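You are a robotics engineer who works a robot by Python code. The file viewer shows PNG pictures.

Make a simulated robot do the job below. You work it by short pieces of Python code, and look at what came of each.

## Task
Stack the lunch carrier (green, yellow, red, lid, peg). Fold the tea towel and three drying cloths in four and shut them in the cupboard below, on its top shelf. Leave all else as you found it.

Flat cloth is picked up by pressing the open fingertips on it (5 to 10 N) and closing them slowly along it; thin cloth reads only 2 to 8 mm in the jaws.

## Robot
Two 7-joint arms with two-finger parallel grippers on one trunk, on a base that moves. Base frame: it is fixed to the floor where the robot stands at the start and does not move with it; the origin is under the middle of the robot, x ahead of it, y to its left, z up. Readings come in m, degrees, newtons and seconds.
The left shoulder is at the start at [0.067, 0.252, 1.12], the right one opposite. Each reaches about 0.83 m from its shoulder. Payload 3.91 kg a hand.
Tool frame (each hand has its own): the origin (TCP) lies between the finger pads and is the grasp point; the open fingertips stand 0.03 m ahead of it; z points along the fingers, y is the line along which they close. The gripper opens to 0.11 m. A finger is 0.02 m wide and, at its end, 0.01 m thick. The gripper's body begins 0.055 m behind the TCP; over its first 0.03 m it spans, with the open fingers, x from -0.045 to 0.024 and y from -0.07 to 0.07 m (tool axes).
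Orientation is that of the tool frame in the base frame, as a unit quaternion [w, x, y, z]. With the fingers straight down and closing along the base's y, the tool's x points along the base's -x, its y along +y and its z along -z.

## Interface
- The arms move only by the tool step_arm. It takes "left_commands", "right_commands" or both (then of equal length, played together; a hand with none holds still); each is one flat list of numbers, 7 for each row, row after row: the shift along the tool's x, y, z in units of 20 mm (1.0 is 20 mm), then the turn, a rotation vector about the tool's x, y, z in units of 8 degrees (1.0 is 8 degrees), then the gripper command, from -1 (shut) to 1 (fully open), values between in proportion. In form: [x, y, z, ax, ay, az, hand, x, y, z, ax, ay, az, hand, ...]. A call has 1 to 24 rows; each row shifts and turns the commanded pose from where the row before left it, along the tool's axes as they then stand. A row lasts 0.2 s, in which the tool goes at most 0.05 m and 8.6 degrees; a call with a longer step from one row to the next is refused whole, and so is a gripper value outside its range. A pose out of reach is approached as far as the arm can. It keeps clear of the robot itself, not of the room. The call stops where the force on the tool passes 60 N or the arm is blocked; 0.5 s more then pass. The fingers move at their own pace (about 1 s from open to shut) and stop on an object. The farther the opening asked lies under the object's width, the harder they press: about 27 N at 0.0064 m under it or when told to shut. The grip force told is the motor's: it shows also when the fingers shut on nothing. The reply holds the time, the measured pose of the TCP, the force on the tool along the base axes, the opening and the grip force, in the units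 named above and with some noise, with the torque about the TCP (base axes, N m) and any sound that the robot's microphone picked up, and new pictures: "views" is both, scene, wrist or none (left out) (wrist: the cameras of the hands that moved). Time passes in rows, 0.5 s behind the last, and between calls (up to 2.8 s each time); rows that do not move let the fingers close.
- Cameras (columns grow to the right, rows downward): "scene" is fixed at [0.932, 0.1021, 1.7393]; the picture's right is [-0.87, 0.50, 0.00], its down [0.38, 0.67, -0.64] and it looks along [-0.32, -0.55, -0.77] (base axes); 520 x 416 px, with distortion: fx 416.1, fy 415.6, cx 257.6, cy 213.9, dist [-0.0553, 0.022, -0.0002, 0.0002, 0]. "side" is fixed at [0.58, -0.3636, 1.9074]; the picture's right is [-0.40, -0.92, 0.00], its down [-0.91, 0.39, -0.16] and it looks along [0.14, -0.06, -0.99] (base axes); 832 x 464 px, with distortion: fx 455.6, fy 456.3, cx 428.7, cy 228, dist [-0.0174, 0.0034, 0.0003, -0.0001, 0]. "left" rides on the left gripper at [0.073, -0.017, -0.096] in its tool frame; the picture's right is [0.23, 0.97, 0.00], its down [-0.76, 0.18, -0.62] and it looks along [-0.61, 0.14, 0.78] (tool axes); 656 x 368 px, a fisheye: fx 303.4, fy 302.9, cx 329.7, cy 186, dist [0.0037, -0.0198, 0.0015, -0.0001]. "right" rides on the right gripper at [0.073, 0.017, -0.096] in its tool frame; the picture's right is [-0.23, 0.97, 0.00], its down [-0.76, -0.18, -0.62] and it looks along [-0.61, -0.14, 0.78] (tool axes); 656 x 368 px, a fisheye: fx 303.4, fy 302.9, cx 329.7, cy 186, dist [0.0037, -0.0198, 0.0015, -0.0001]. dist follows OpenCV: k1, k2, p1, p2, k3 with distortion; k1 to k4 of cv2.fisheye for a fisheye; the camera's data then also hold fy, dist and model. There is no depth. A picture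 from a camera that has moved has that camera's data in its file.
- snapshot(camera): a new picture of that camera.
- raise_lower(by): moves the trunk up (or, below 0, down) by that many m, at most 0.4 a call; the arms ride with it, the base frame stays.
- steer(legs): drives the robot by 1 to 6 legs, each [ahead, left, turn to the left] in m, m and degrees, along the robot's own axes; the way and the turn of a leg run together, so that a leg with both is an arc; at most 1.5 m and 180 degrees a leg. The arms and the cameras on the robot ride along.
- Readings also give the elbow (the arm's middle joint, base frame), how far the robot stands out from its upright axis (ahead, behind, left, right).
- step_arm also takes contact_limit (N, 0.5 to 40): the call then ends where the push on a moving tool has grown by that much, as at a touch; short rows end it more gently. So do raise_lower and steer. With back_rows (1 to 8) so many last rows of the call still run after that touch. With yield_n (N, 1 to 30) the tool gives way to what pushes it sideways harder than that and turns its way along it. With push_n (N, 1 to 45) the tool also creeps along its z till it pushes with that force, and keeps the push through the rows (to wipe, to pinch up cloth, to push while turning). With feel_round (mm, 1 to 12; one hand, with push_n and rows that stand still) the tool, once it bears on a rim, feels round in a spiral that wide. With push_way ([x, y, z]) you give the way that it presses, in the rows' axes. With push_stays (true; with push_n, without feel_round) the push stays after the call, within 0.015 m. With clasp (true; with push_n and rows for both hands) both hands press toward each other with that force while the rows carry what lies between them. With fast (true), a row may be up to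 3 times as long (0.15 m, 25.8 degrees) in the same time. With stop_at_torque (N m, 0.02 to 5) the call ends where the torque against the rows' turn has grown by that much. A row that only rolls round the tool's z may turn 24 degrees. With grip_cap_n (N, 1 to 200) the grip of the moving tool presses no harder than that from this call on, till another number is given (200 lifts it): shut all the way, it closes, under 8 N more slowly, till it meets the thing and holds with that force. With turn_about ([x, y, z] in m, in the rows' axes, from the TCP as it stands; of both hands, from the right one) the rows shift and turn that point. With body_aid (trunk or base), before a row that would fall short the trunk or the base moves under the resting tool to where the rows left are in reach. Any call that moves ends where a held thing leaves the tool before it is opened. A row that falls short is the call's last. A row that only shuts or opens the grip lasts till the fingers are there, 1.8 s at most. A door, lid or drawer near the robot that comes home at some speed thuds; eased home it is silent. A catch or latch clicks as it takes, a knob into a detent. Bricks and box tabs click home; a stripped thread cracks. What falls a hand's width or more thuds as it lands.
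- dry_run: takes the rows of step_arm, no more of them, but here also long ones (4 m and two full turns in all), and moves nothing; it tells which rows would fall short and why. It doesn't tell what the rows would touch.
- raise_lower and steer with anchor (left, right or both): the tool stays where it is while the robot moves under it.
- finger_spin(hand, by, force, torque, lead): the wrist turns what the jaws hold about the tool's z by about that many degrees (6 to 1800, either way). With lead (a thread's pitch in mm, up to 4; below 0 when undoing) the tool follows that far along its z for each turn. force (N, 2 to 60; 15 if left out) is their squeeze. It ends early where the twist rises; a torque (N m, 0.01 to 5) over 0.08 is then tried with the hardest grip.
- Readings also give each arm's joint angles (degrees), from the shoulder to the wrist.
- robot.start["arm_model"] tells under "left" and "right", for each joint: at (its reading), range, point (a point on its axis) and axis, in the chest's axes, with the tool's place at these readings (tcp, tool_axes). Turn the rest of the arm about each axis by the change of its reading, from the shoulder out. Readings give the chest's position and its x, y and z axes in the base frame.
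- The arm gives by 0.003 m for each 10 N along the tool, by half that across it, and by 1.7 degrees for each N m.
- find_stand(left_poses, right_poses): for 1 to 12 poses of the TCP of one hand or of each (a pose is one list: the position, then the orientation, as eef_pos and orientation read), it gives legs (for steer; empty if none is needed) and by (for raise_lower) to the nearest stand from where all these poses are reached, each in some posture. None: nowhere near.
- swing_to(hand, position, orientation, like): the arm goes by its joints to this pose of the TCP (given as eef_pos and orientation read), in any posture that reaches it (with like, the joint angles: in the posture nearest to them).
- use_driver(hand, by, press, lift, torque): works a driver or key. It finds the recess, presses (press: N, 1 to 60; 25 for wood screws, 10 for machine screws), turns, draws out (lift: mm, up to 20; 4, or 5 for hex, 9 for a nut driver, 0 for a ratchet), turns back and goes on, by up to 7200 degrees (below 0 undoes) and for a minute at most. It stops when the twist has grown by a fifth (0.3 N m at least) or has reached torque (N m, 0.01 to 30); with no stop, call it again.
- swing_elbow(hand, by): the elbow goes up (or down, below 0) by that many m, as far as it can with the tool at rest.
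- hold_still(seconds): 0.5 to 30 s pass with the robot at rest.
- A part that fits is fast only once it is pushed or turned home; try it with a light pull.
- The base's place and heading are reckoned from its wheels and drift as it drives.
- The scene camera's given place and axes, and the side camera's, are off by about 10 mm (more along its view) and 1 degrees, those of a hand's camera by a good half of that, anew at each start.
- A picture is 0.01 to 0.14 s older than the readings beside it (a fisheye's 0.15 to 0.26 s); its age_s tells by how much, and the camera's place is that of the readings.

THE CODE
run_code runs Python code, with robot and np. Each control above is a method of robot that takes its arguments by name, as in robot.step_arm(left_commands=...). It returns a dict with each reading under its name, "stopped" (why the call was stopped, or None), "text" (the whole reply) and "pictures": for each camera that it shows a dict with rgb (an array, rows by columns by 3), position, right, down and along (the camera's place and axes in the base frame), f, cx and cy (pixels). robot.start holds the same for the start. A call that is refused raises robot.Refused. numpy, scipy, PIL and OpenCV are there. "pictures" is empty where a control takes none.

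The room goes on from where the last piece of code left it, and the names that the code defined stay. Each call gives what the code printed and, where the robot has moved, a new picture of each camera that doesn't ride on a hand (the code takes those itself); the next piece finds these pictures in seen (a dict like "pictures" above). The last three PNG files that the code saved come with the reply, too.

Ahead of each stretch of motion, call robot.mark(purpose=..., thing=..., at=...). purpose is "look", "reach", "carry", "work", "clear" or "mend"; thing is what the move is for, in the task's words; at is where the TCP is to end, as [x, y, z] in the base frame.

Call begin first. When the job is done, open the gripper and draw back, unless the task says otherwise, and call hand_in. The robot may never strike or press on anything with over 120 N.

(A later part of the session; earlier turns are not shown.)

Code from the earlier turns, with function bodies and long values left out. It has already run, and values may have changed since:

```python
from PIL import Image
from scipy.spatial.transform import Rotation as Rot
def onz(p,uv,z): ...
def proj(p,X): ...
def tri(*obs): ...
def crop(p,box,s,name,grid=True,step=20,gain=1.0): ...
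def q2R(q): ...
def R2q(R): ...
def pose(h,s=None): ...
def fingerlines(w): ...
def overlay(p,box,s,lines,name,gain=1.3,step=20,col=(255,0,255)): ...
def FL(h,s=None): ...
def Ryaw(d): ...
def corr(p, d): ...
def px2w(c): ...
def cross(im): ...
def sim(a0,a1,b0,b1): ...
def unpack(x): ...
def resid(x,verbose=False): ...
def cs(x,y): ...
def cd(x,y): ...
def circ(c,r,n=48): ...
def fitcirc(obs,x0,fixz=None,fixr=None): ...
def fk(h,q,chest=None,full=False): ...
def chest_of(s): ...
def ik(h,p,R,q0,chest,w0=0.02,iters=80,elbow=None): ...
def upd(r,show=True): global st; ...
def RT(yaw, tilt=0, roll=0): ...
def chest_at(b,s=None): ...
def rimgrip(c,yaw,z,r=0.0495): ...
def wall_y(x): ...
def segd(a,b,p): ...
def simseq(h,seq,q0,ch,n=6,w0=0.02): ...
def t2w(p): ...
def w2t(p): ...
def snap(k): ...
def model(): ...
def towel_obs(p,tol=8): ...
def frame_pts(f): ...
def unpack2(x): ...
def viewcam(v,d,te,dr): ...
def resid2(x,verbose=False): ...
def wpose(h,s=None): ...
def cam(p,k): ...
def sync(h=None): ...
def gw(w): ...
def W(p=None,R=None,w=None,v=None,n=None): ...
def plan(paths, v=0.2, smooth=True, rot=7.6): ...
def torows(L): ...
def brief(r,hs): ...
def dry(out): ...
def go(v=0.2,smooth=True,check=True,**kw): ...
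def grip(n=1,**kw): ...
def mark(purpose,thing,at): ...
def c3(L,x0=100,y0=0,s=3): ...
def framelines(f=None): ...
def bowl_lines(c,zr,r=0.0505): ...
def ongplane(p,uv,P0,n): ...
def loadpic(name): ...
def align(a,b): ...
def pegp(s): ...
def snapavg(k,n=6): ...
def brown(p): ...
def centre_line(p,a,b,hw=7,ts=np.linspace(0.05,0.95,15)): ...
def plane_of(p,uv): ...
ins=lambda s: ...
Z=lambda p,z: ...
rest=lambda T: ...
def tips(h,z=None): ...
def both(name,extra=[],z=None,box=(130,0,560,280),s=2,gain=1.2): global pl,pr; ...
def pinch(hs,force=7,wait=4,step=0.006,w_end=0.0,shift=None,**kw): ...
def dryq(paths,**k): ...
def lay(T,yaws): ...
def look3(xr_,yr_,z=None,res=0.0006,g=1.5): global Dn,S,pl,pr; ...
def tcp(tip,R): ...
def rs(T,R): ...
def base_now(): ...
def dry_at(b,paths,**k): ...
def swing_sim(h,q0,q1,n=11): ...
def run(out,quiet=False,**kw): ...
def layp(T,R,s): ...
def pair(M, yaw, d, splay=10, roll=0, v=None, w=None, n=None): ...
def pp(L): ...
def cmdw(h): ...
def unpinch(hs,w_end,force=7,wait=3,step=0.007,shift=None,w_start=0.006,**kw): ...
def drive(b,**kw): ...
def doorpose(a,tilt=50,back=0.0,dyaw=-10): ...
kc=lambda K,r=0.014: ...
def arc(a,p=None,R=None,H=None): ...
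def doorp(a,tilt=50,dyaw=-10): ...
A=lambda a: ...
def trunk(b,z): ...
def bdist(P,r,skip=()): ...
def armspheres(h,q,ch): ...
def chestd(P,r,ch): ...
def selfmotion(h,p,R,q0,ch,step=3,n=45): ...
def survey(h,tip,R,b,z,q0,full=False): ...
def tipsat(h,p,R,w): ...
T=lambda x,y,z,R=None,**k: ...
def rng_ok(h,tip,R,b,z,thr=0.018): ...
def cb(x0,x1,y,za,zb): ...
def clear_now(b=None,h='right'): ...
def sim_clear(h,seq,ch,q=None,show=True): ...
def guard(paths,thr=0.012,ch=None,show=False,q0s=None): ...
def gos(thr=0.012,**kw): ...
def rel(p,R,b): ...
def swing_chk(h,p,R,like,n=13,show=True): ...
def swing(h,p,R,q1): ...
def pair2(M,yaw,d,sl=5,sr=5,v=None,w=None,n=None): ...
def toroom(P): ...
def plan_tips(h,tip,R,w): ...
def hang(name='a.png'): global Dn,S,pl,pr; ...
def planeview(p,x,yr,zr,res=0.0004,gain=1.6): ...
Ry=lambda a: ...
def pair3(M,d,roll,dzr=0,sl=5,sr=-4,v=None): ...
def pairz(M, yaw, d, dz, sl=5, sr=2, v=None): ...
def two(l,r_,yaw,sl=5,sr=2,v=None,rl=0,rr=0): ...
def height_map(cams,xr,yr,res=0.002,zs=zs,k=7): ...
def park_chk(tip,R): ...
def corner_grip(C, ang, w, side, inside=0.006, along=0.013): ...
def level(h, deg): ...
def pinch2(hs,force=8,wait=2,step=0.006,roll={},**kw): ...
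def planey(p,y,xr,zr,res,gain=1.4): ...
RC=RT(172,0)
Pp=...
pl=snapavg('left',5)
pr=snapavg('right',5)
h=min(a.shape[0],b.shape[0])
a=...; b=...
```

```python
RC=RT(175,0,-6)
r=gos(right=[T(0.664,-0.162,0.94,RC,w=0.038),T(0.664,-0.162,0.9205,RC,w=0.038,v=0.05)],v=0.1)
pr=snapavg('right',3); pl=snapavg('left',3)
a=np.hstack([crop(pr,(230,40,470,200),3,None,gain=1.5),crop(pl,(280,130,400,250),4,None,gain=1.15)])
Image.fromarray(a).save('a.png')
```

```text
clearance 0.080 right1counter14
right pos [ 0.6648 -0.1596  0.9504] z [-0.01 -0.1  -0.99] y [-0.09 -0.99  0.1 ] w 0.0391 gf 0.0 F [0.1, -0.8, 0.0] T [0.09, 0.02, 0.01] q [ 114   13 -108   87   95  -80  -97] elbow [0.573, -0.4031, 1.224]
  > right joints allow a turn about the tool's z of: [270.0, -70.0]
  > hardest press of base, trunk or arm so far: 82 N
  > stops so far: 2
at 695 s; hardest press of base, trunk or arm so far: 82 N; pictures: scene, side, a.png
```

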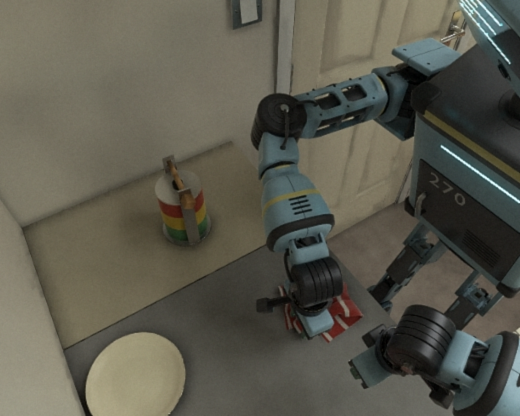

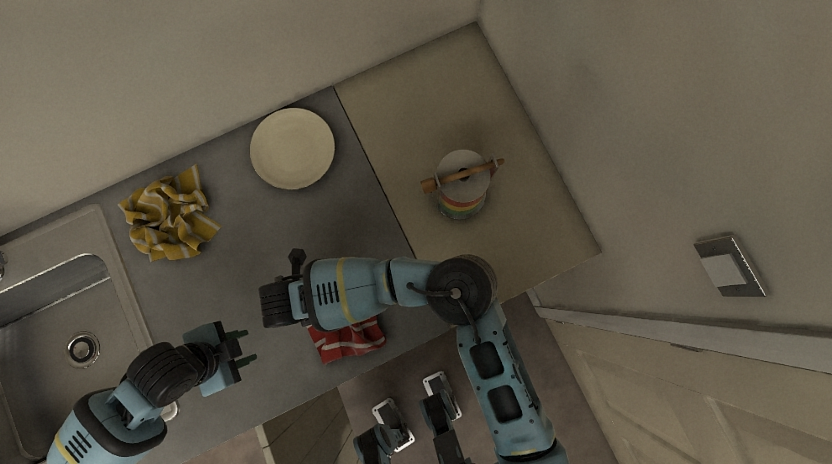

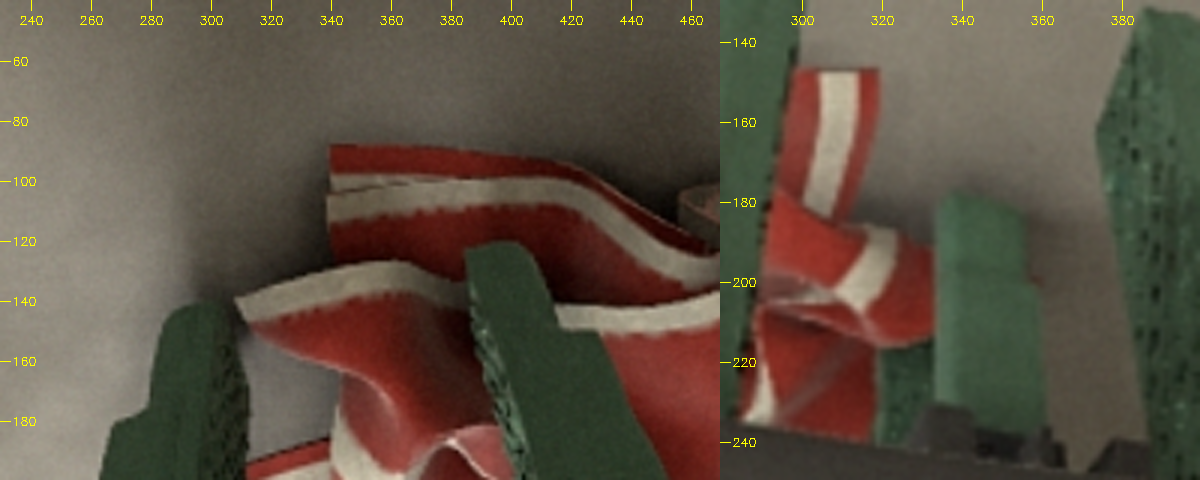

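```python
r=go(right=[T(0.663,-0.150,0.9195,RC,w=0.004,n=6),T(0.663,-0.150,0.9195,RC,w=0.0,n=3)],smooth=False)
r=gos(right=[T(0.658,-0.153,0.945,RT(168,2,-3),v=0.06)])
pr=snapavg('right',3); pl=snapavg('left',3)
a=np.hstack([crop(pr,(230,20,500,200),3,None,gain=1.5),crop(pl,(260,115,400,250),4,None,gain=1.15)])
Image.fromarray(a).save('a.png')
```

```text
right pos [ 0.664  -0.1477  0.9493] z [-0.01 -0.1  -0.99] y [-0.09 -0.99  0.1 ] w 0.0029 gf 9.6 F [0.0, -1.0, 0.2] T [0.11, 0.02, 0.0] q [ 113   11 -107   85   95  -80  -97] elbow [0.5729, -0.3921, 1.2219]
  > left_mean force: [0.31, -0.66, -0.54]
  > right_mean force: [0.03, -1.05, 0.2]
  > right joints allow a turn about the tool's z of: [270.0, -70.0]
  > hardest press of base, trunk or arm so far: 82 N
  > stops so far: 2
clearance 0.094 right0counter14
right pos [ 0.6595 -0.1521  0.9752] z [-0.05 -0.04 -1.  ] y [-0.21 -0.98  0.05] w 0.0029 gf 9.3 F [0.2, -0.4, 0.1] T [0.04, 0.04, 0.01] q [ 115   14 -105   88   99  -80  -91] elbow [0.571, -0.4099, 1.235]
  > right joints allow a turn about the tool's z of: [280.0, -80.0]
  > hardest press of base, trunk or arm so far: 82 N
  > stops so far: 2
at 708 s; hardest press of base, trunk or arm so far: 82 N; pictures: scene, side, a.png
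```

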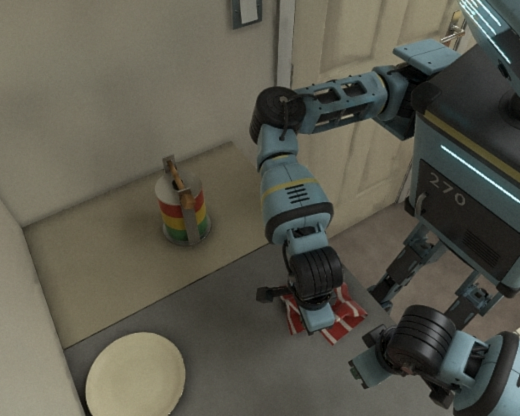

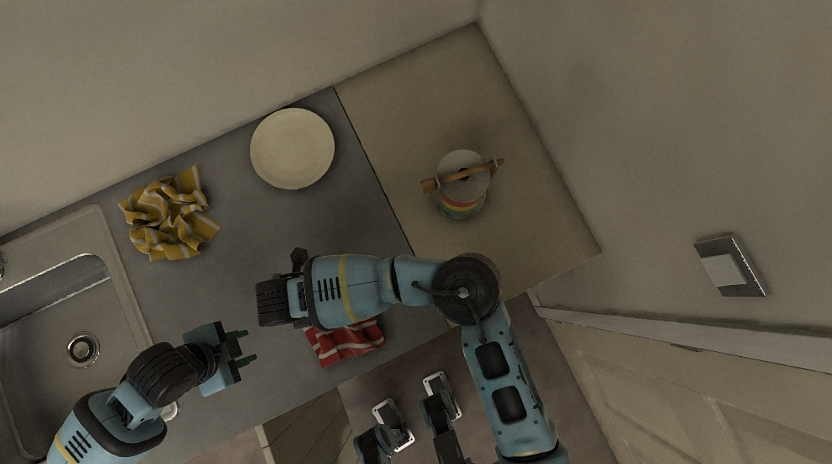

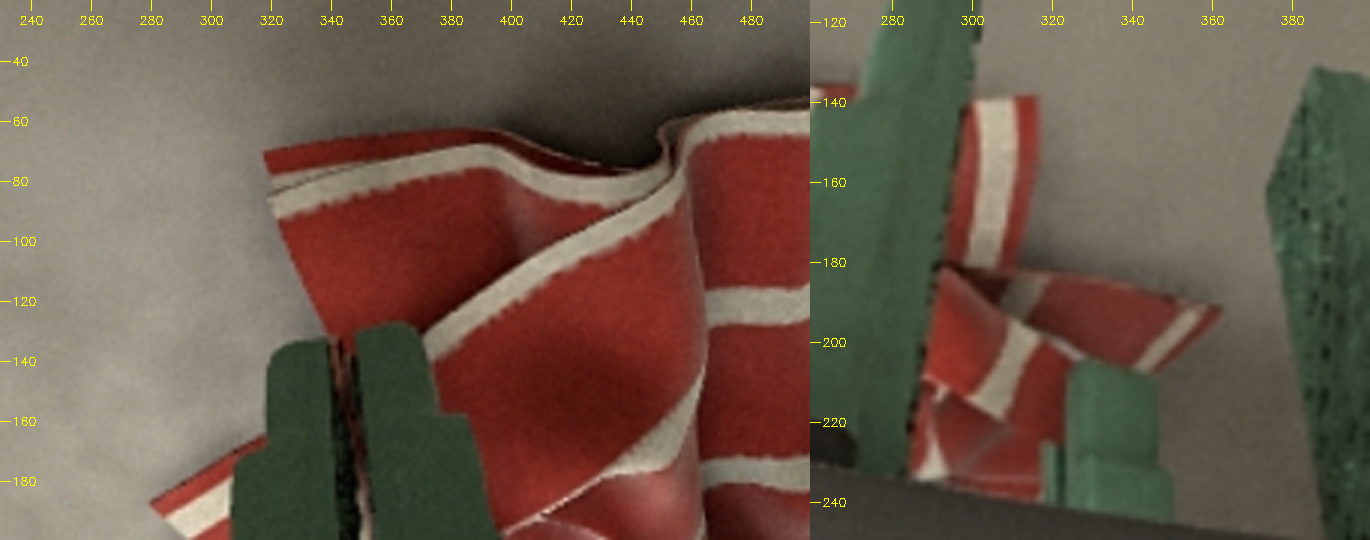

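```python
mark('mend','red cloth, lower corner of the hem',tcp((0.602,-0.112,0.915),RT(-90,8)))
r=gos(right=[T(0.635,-0.18,0.975,RT(140,8)),T(0.595,-0.21,0.992,RT(100,14))],left=[T(0.62,-0.025,0.99,RT(-90,12),w=0.04),T(0.605,-0.075,0.965,RT(-90,12),w=0.04)],v=0.12)
look3((0.5,0.78),(-0.31,-0.02),0.911,0.0005)
```

```text
clearance 0.115 right1carrier7
left pos [ 0.6044 -0.0692  0.9949] z [-0.   -0.21 -0.98] y [ 1. -0. -0.] w 0.0384 gf 0.0 F [0.2, -0.8, -0.2] T [0.09, 0.03, 0.0] q [104  29 -89 108  90 -78 -17] elbow [0.485, 0.2762, 1.1822]
right pos [ 0.5969 -0.2174  1.021 ] z [-0.05  0.24 -0.97] y [-0.99 -0.17  0.  ] w 0.0029 gf 9.3 F [-0.6, 0.3, -0.4] T [-0.05, -0.08, 0.0] q [ 122   37 -105  116  101  -66  -19] elbow [0.5331, -0.539, 1.2601]
  > left joints allow a turn about the tool's z of: [150.0, -190.0]
  > right joints allow a turn about the tool's z of: [220.0, -150.0]
  > hardest press of base, trunk or arm so far: 82 N
  > stops so far: 2
at 711 s; hardest press of base, trunk or arm so far: 82 N; pictures: scene, side, a.png, b.png
```

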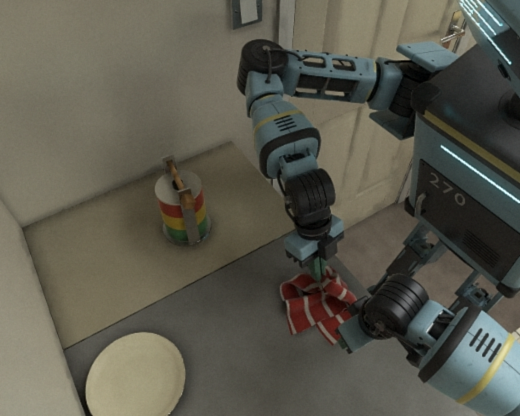

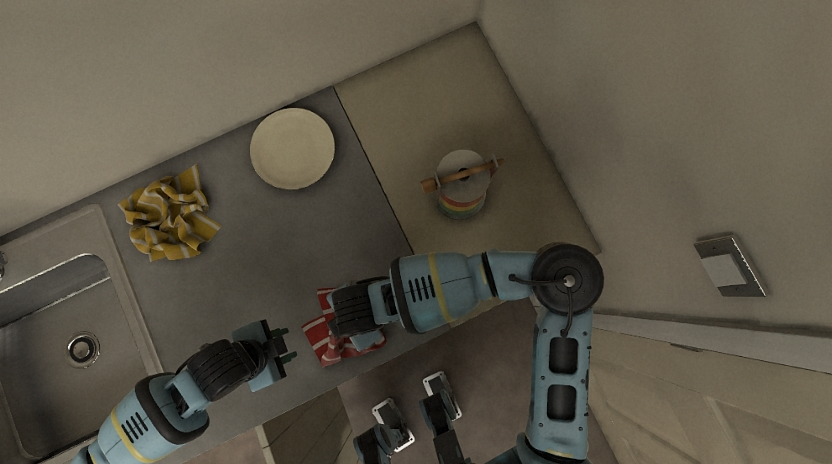

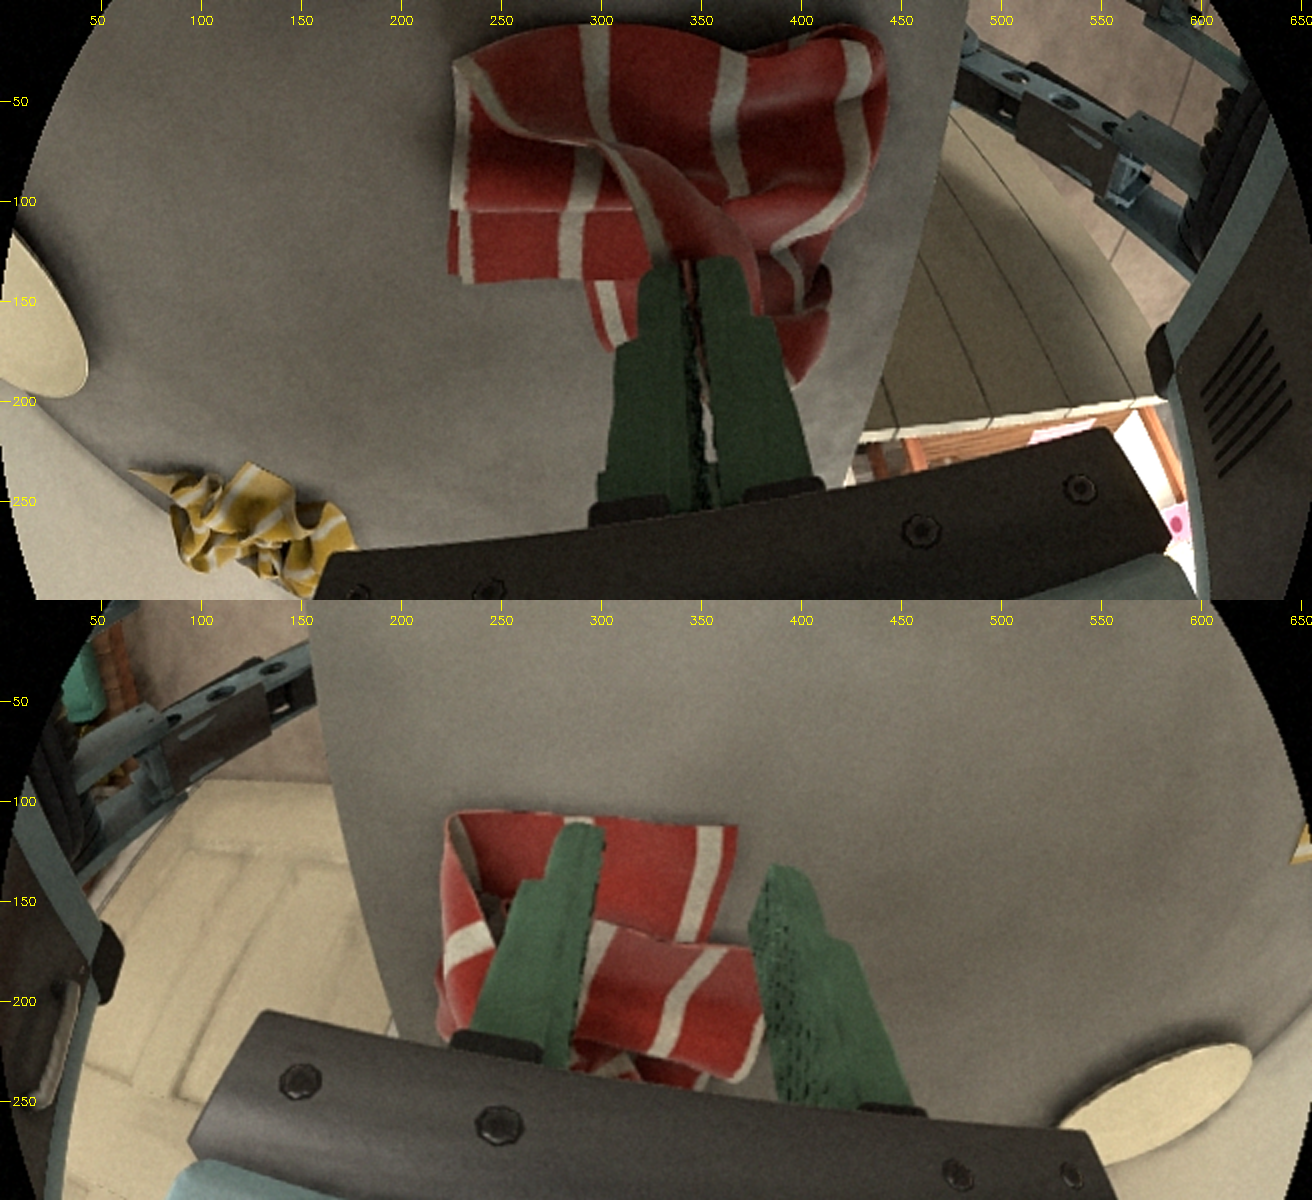

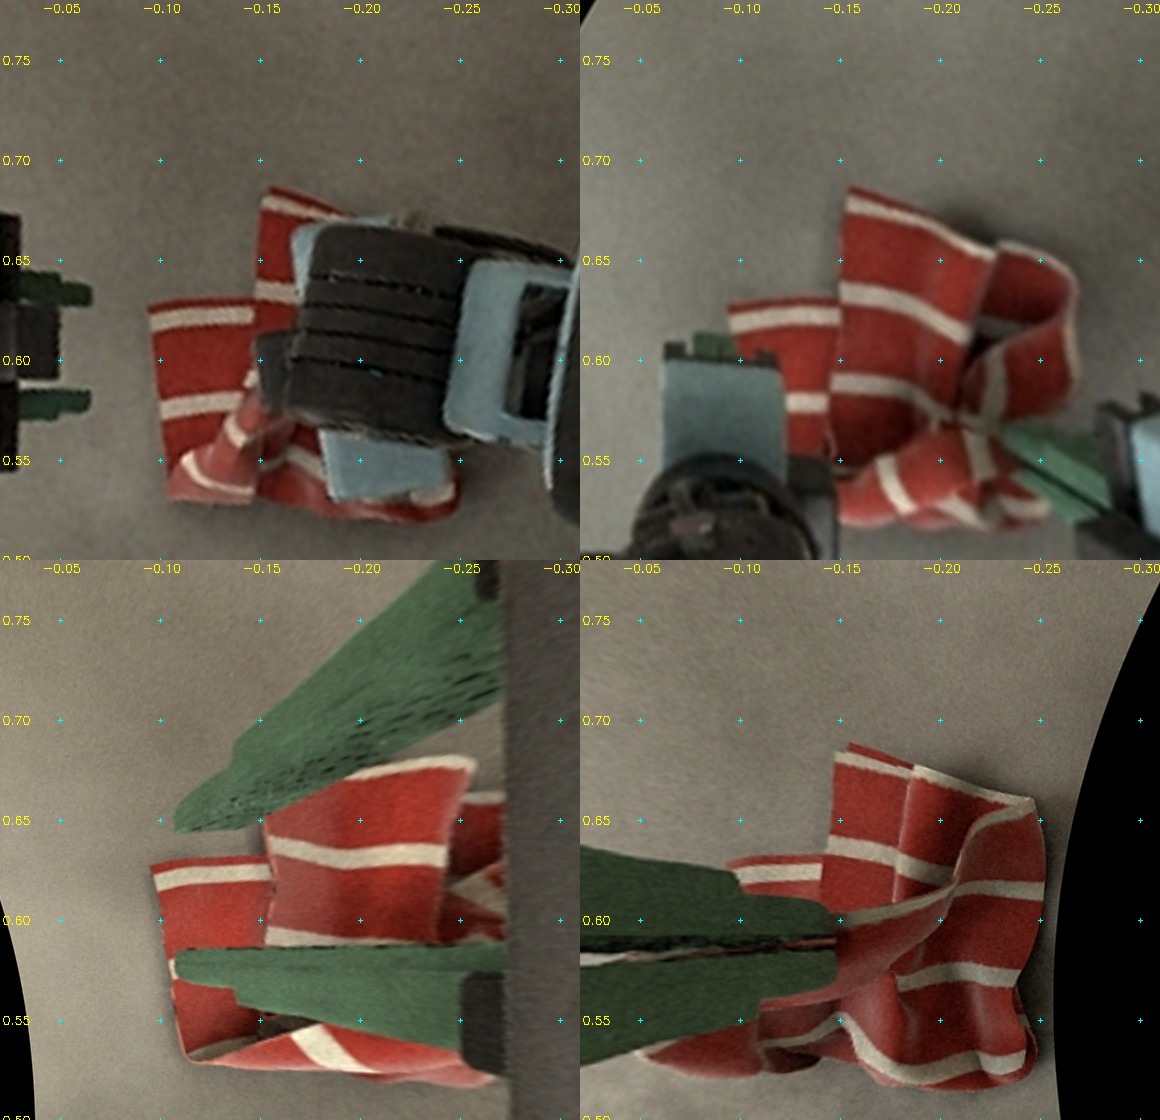

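```python
Rc=RT(-82,7); tipc=np.array([0.602,-0.1125,0.915])
r=gos(left=[T(0.602,-0.108,0.94,Rc,w=0.040),T(*tipc,Rc,w=0.040,v=0.06)],v=0.1)
pl=snapavg('left',2); a=crop(pl,(200,50,460,220),3,None,gain=1.15)
r=pinch2(['left'],8,wait=2,step=0.0062,roll={'left':0.6})
r=gos(left=[T(0.598,-0.108,0.95,RT(-75,7),v=0.07)])
pl=snapavg('left',2); b=crop(pl,(200,50,460,220),3,None,gain=1.15)
Image.fromarray(np.vstack([a,b])).save('a.png')
```

```text
clearance 0.079 left1counter14
left pos [ 0.601  -0.1086  0.9448] z [ 0.02 -0.13 -0.99] y [ 0.99  0.14 -0.  ] w 0.0384 gf 0.1 F [0.6, -0.5, -0.6] T [0.05, 0.08, 0.02] q [102  20 -95 103  82 -77  -3] elbow [0.505, 0.228, 1.1639]
  > left joints allow a turn about the tool's z of: [170.0, -190.0]
  > hardest press of base, trunk or arm so far: 82 N
  > stops so far: 2
left pos [ 0.6016 -0.1098  0.942 ] z [ 0.03 -0.12 -0.99] y [0.99 0.14 0.01] w 0.0025 gf 26.8 F [0.5, -0.5, 8.2] T [0.06, 0.13, -0.01] q [102  20 -95 103  81 -77  -3] elbow [0.5049, 0.227, 1.1629]
  > left_mean force: [-0.62, -0.68, 7.95]
  > right_mean force: [-0.45, 0.22, -0.06]
  > left joints allow a turn about the tool's z of: [170.0, -190.0]
  > hardest press of base, trunk or arm so far: 82 N
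  > stops so far: 2
clearance 0.094 left0counter14
left pos [ 0.5969 -0.1041  0.9803] z [ 0.04 -0.11 -0.99] y [0.97 0.25 0.01] w 0.0024 gf 27.3 F [0.5, -0.7, -0.7] T [0.07, 0.08, -0.02] q [105  21 -92 106  84 -81   5] elbow [0.505, 0.234, 1.181]
  > left joints allow a turn about the tool's z of: [170.0, -170.0]
  > hardest press of base, trunk or arm so far: 82 N
  > stops so far: 2
at 718 s; hardest press of base, trunk or arm so far: 82 N; pictures: scene, side, a.png
```

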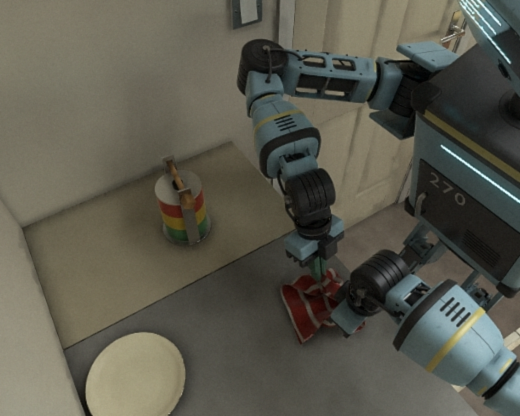

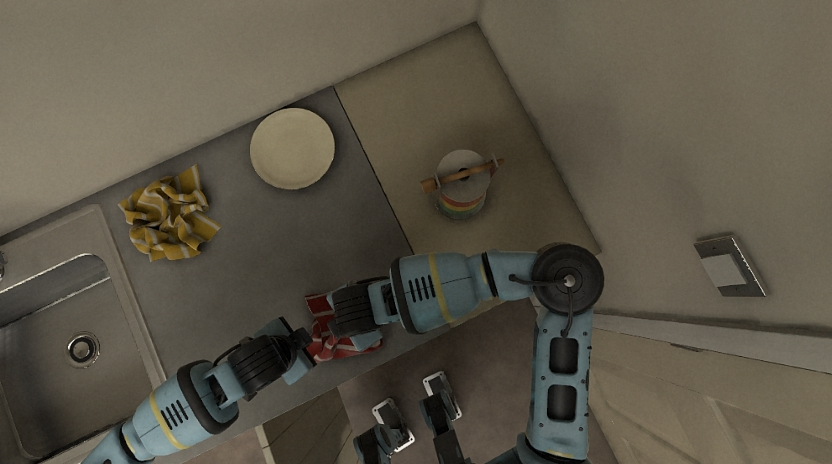

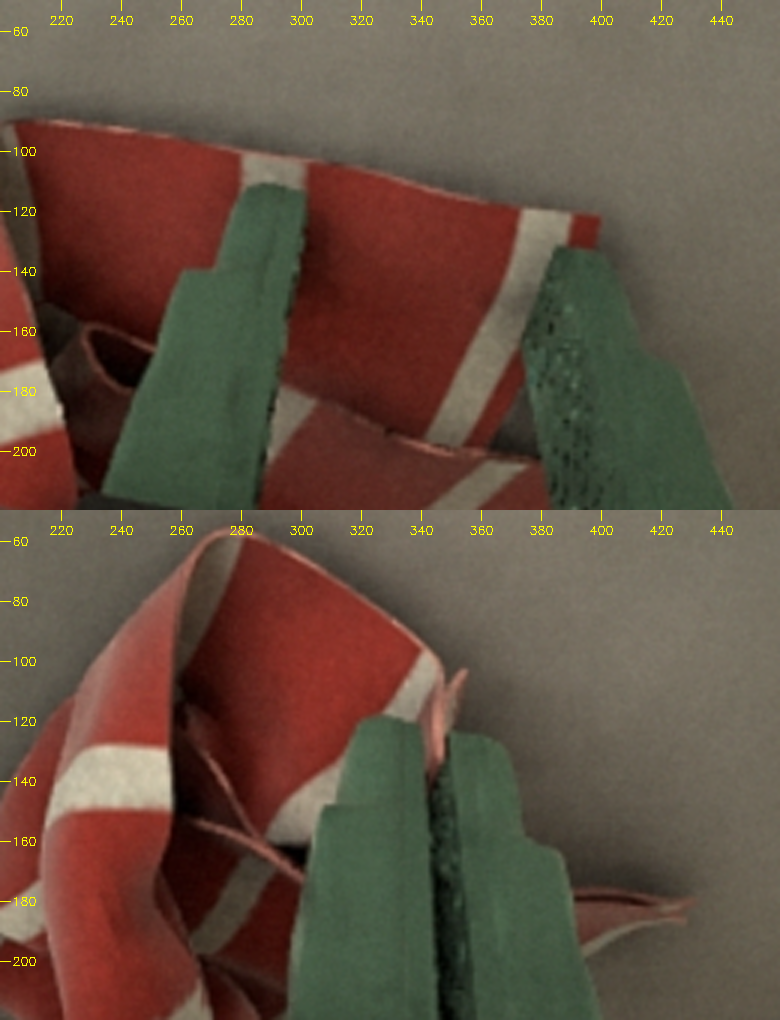

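```python
def mix(M,d,lean=0,yl=-5,yaw=-88,sr=6,v=None,w=None,n=None):
    e=np.array([np.cos(np.radians(yaw)),np.sin(np.radians(yaw)),0]); Q=Rot.from_rotvec(np.radians(lean)*e).as_matrix()
    RL=Q@RT(yaw+90+yl,0); RR=Q@RT(yaw+180,sr); M=np.array(M,float)
    return W(tcp(M-d/2*e,RL),RL,w,v,n),W(tcp(M+d/2*e,RR),RR,w,v,n)
seq=[mix((0.61,-0.16,1.06),0.15,5,-50,sr=12),mix((0.66,-0.155,1.17),0.195,15,-25),mix((0.72,-0.15,1.265),0.21,25,-10)]
lay=[mix((0.84,-0.145,1.25),0.21,38,-8),mix((0.80,-0.145,1.17),0.21,33,-8),mix((0.70,-0.15,1.06),0.21,22,-5),mix((0.60,-0.15,0.975),0.21,14,-5),mix((0.535,-0.152,0.925),0.21,5,-3)]
Lp=[s[0] for s in seq+lay]; Rp=[s[1] for s in seq+lay]
print(guard({'left':Lp,'right':Rp},None,show=True)); print(dryq({'left':Lp,'right':Rp}))
```

```text
   left 0 [ 0.605 -0.085  1.09 ] min 0.149 counter14 [116  17 -86 102  94 -94  32] elbow [0.51 0.21 1.25] err 0.000
   left 1 [ 0.649 -0.058  1.199] min 0.247 door0 [127  19 -82  95  94 -98  49] elbow [0.49 0.22 1.31] err 0.000
   left 2 [ 0.704 -0.046  1.292] min 0.247 door0 [134  16 -80  81  89 -99  52] elbow [0.48 0.2  1.35] err 0.000
   left 3 [ 0.818 -0.041  1.274] min 0.247 door0 [130  10 -85  64  75 -83  44] elbow [0.5  0.17 1.33] err 0.000
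   left 4 [ 0.78  -0.041  1.195] min 0.247 door0 [125  16 -87  80  75 -84  54] elbow [0.5 0.2 1.3] err 0.000
   left 5 [ 0.685 -0.045  1.088] min 0.217 counter12 [117  22 -90 101  77 -86  71] elbow [0.5  0.24 1.25] err 0.000
   left 6 [ 0.589 -0.045  1.004] min 0.137 counter14 [110  25 -94 117  75 -86  85] elbow [0.5  0.26 1.21] err 0.000
   left 7 [ 0.529 -0.047  0.955] min 0.089 counter14 [104  26 -97 122  77 -85  91] elbow [0.49 0.26 1.17] err 0.000
   right 0 [ 0.61  -0.241  1.089] min 0.094 frame4 [ 130   44 -103  119  103  -72  -14] elbow [ 0.5  -0.57  1.29] err 0.000
   right 1 [ 0.656 -0.256  1.199] min 0.097 frame4 [141  40 -99 109 105 -83 -20] elbow [ 0.49 -0.56  1.35] err 0.000
   right 2 [ 0.711 -0.259  1.292] min 0.114 frame4 [146  36 -96  94 102 -86 -30] elbow [ 0.48 -0.54  1.38] err 0.000
   right 3 [ 0.825 -0.254  1.274] min 0.139 frame4 [ 139   30 -100   80   88  -72  -38] elbow [ 0.51 -0.51  1.35] err 0.000
   right 4 [ 0.788 -0.254  1.195] min 0.138 frame4 [ 136   35 -102   93   86  -71  -29] elbow [ 0.51 -0.53  1.33] err 0.000
   right 5 [ 0.693 -0.258  1.088] min 0.105 frame4 [ 131   42 -107  113   84  -70  -15] elbow [ 0.51 -0.57  1.3 ] err 0.000
   right 6 [ 0.597 -0.258  1.004] min 0.095 frame4 [ 125   44 -111  129   78  -68   -1] elbow [ 0.51 -0.58  1.27] err 0.000
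   right 7 [ 0.536 -0.26   0.955] min 0.086 counter13 [ 119   44 -114  134   78  -67    5] elbow [ 0.52 -0.57  1.24] err 0.000
(np.float64(0.08553634213807385), 'right7counter13')
every row is in reach
at 718 s; hardest press of base, trunk or arm so far: 82 N; pictures: scene, side
```

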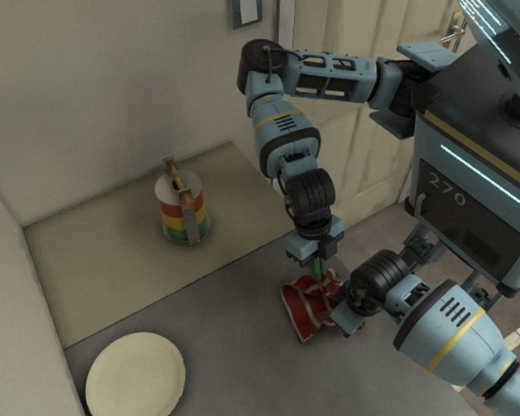

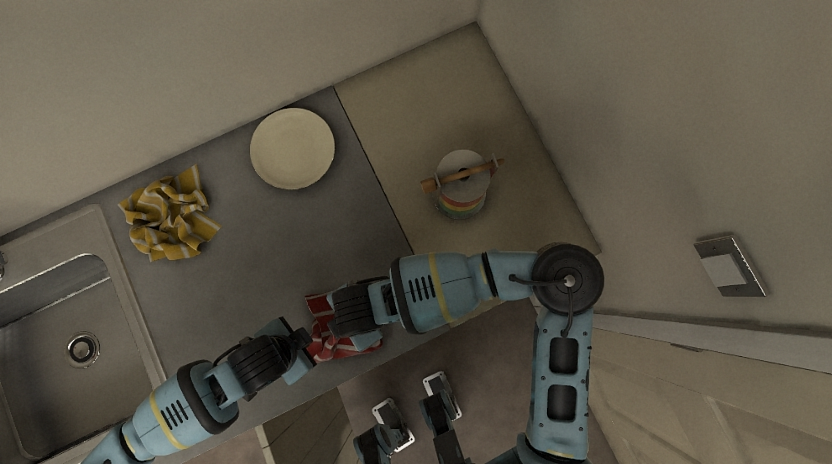

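```python
mark('mend','red cloth, hang it open',seq[-1][1]['p'])
r=gos(**pp(seq),v=0.2)
S=snapavg('scene',4); Dn=snapavg('side',2); pl=snapavg('left',2); pr=snapavg('right',2)
Image.fromarray(np.vstack([crop(pr,(0,0,656,300),2,None,step=50,gain=1.2),crop(pl,(0,0,656,300),2,None,step=50,gain=1.2)])).save('a.png')
Image.fromarray(crop(S,(170,170,420,416),4,None,gain=1.6)).save('b.png')
```

```text
clearance 0.094 right0frame4
left pos [ 0.7031 -0.0447  1.2935] z [ 0.42  0.01 -0.91] y [0.13 0.99 0.07] w 0.0024 gf 26.7 F [0.7, -0.4, 0.3] T [-0.01, 0.12, 0.0] q [135  19 -80  84  90 -98  52] elbow [0.4751, 0.2209, 1.349]
right pos [ 0.7112 -0.2598  1.2923] z [ 0.42  0.12 -0.9 ] y [-0.91 -0.03 -0.42] w 0.0029 gf 9.7 F [-1.5, -0.8, -2.1] T [0.16, -0.26, 0.05] q [146  33 -96  93 103 -86 -28] elbow [0.4891, -0.5239, 1.3802]
  > left joints allow a turn about the tool's z of: [220.0, -120.0]
  > right joints allow a turn about the tool's z of: [210.0, -140.0]
  > hardest press of base, trunk or arm so far: 82 N
  > stops so far: 2
at 722 s; hardest press of base, trunk or arm so far: 82 N; pictures: scene, side, a.png, b.png
```

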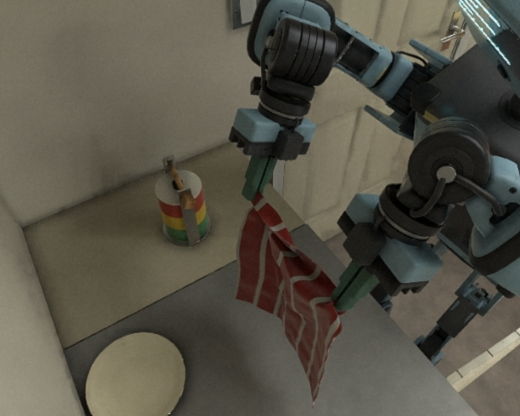

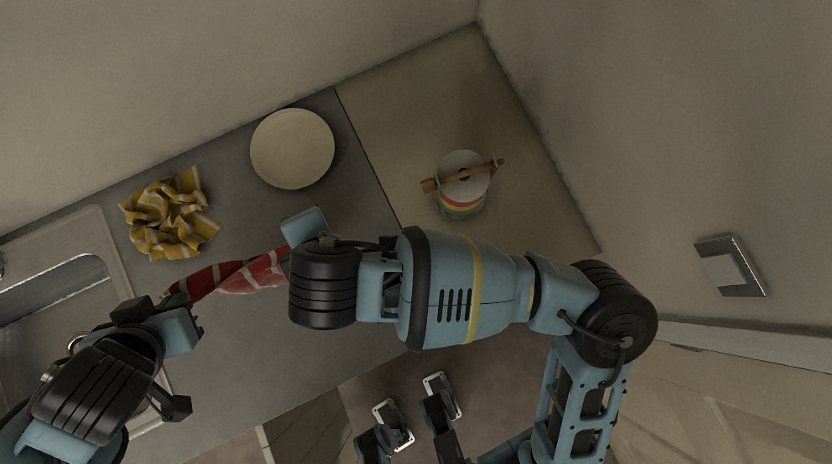

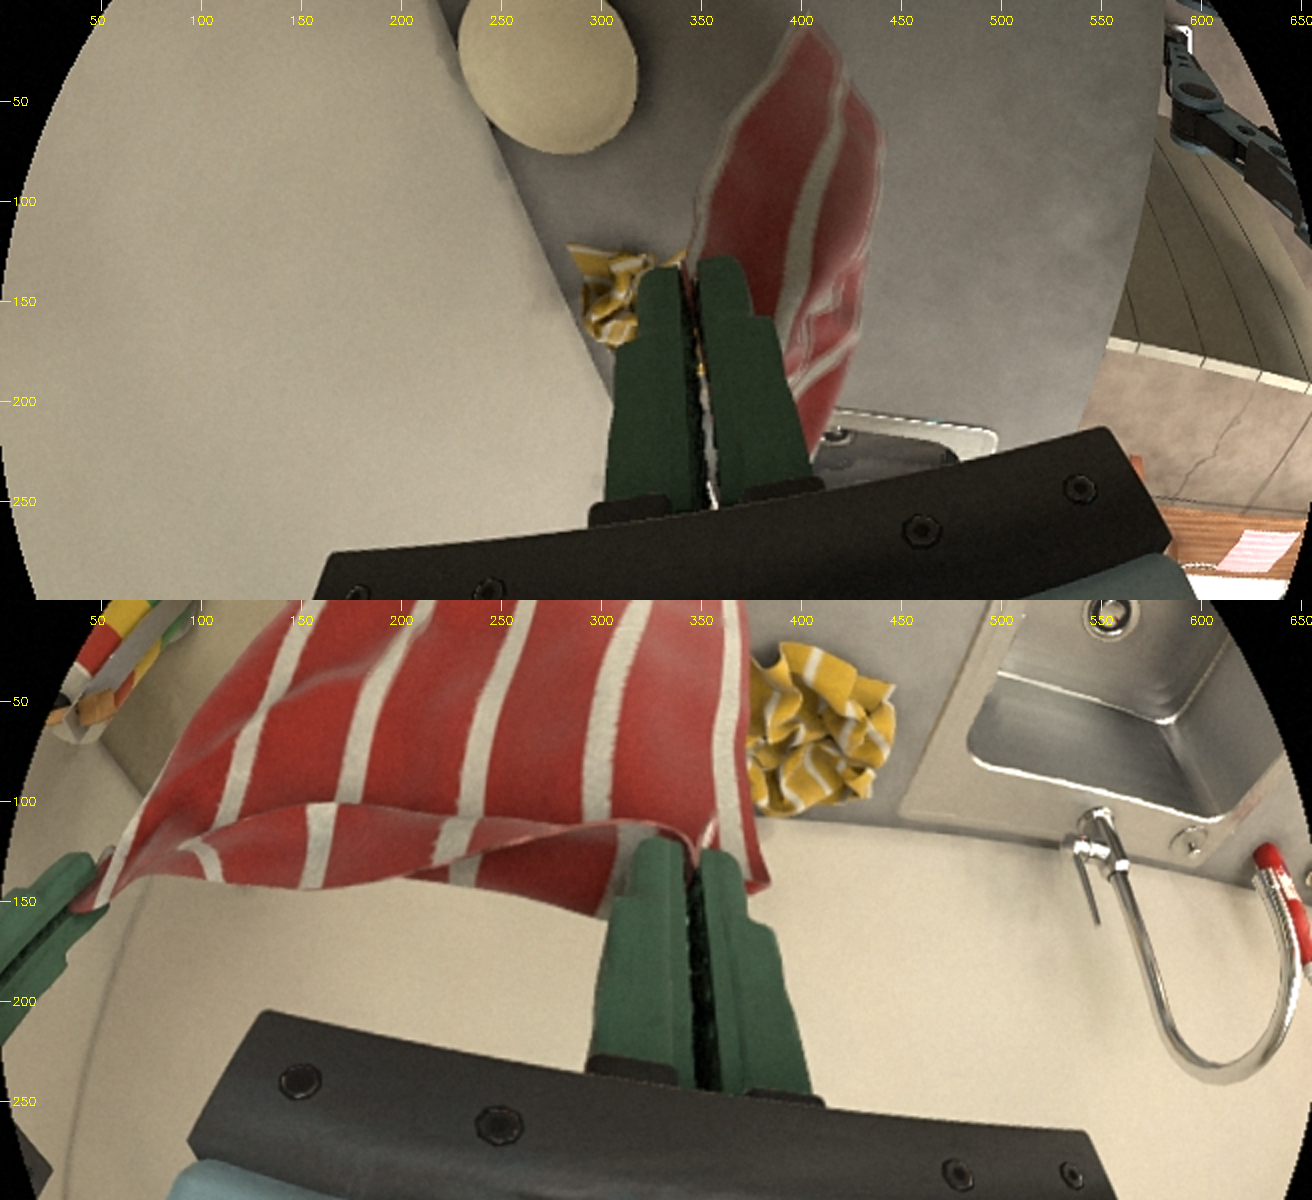

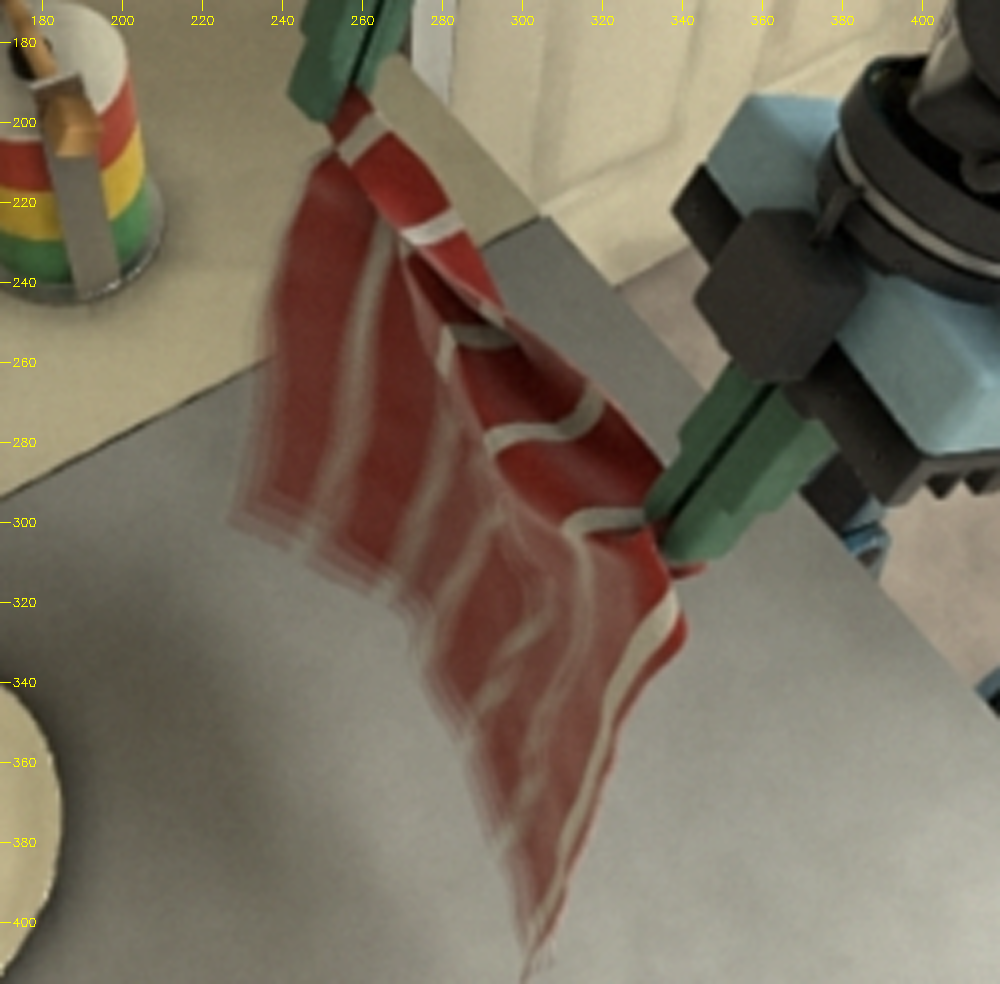

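```python
lay=[mix((0.80,-0.147,1.262),0.213,34,-8,v=0.15),mix((0.845,-0.145,1.245),0.213,38,-6,v=0.1),mix((0.80,-0.145,1.195),0.213,35,-5,v=0.12),mix((0.70,-0.148,1.085),0.213,30,-4,v=0.15),mix((0.60,-0.15,0.985),0.213,28,-3,v=0.15),mix((0.535,-0.152,0.94),0.213,28,-2,v=0.1)]
mark('work','red cloth, lay it flat',lay[-1][1]['p'])
print(guard(pp(lay),None,show=True))
r=gos(**pp(lay),v=0.15)
look3((0.47,0.9),(-0.33,0.05),0.911,0.0007)
```

```text
left 0 [ 0.78  -0.041  1.287] min 0.246 door0 [133  12 -84  70  80 -89  47] elbow [0.49 0.18 1.34] err 0.000
   left 1 [ 0.823 -0.039  1.269] min 0.246 door0 [130  10 -86  63  75 -82  45] elbow [0.5  0.17 1.33] err 0.000
   left 2 [ 0.779 -0.039  1.22 ] min 0.246 door0 [127  16 -87  80  75 -84  56] elbow [0.5  0.2  1.31] err 0.000
   left 3 [ 0.681 -0.042  1.111] min 0.224 counter12 [120  24 -91 107  71 -86  77] elbow [0.49 0.25 1.27] err 0.000
   left 4 [ 0.582 -0.044  1.011] min 0.130 counter12 [112  26 -98 127  61 -88  97] elbow [0.49 0.26 1.22] err 0.000
   left 5 [ 0.517 -0.046  0.966] min 0.095 counter14 [ 107   23 -104  137   52  -92  111] elbow [0.5  0.25 1.19] err 0.000
   right 0 [ 0.787 -0.257  1.287] min 0.146 frame4 [142  32 -98  84  93 -78 -36] elbow [ 0.5  -0.52  1.36] err 0.000
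   right 1 [ 0.83  -0.255  1.269] min 0.157 frame4 [ 139   30 -100   79   88  -72  -38] elbow [ 0.52 -0.51  1.35] err 0.000
   right 2 [ 0.787 -0.255  1.219] min 0.136 frame4 [ 138   35 -102   93   86  -72  -29] elbow [ 0.51 -0.53  1.34] err 0.000
   right 3 [ 0.689 -0.258  1.111] min 0.096 frame4 [ 134   43 -107  119   77  -70   -9] elbow [ 0.5  -0.57  1.31] err 0.000
   right 4 [ 0.59  -0.26   1.011] min 0.089 frame4 [ 126   44 -114  139   59  -72   13] elbow [ 0.51 -0.58  1.27] err 0.000
   right 5 [ 0.525 -0.262  0.966] min 0.071 counter13 [ 119   39 -119  144   49  -76   25] elbow [ 0.53 -0.55  1.24] err 0.019
(np.float64(0.07057829959760809), 'right5counter13')
clearance 0.071 right5counter13
Traceback (most recent call last):
  File "code276", line 4, in <module>
    r=gos(**pp(lay),v=0.15)
  File "code130", line 18, in gos
    r=go(**kw)
  File "code17", line 84, in go
    if 'would fall short' in t: raise RuntimeError(t)
                                ^^^^^^^^^^^^^^^^^^^^^
RuntimeError: right hand would fall short: row 22, 23, 24 (row 22: joint 4 at its end (1 is at the shoulder); short by 0.008 m and 0.0 degrees; the last pose is in reach with the trunk moved by 0.05 m; with body_aid the robot looks for a place from which the rows are in reach)
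at 722 s; hardest press of base, trunk or arm so far: 82 N; pictures: scene, side
```

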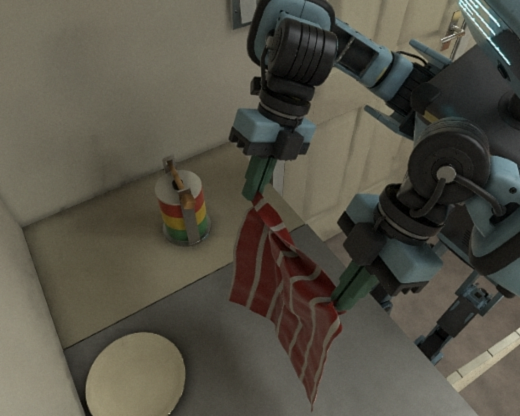

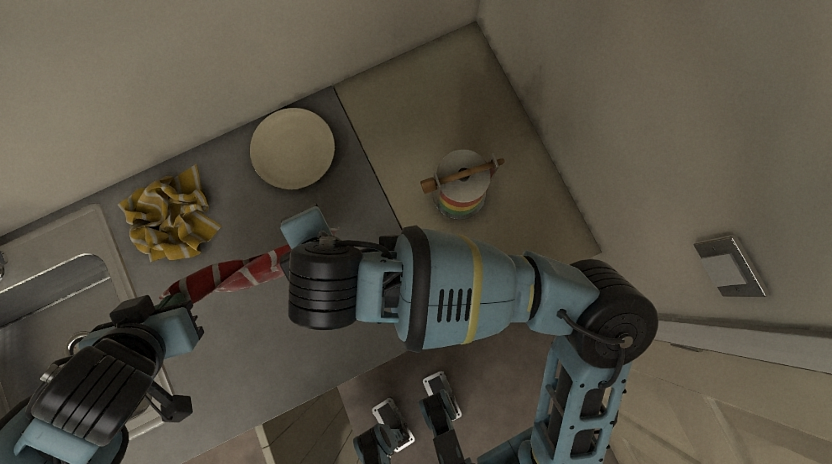

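```python
lay=[mix((0.81,-0.142,1.262),0.213,35,-8,v=0.15),mix((0.865,-0.138,1.245),0.213,40,-6,v=0.1),mix((0.82,-0.138,1.195),0.213,36,-5,v=0.12),mix((0.72,-0.14,1.085),0.213,30,-4,v=0.15),mix((0.62,-0.142,0.985),0.213,24,-3,v=0.15),mix((0.552,-0.144,0.94),0.213,19,-2,v=0.1)]
print(dryq(pp(lay)))
r=gos(**pp(lay),v=0.15)
look3((0.47,0.9),(-0.33,0.05),0.911,0.0007)
```

```text
every row is in reach
clearance 0.086 right5counter13
left pos [ 0.5381 -0.037   0.9689] z [ 0.32  0.01 -0.95] y [0.   1.   0.01] w 0.0024 gf 27.0 F [0.3, -0.1, 0.9] T [-0.02, 0.07, -0.03] q [ 106   31 -100  132   62  -86   99] elbow [0.48, 0.285, 1.188]
right pos [ 0.5459 -0.2543  0.9678] z [ 0.32  0.12 -0.94] y [-0.94 -0.03 -0.33] w 0.0029 gf 9.3 F [-0.8, -0.4, -1.6] T [0.12, -0.19, 0.04] q [ 120   38 -114  139   61  -71   19] elbow [0.531, -0.5459, 1.2458]
  > left joints allow a turn about the tool's z of: [300.0, -90.0]
  > right joints allow a turn about the tool's z of: [180.0, -210.0]
  > hardest press of base, trunk or arm so far: 82 N
  > stops so far: 2
at 731 s; hardest press of base, trunk or arm so far: 82 N; pictures: scene, side, a.png, b.png
```

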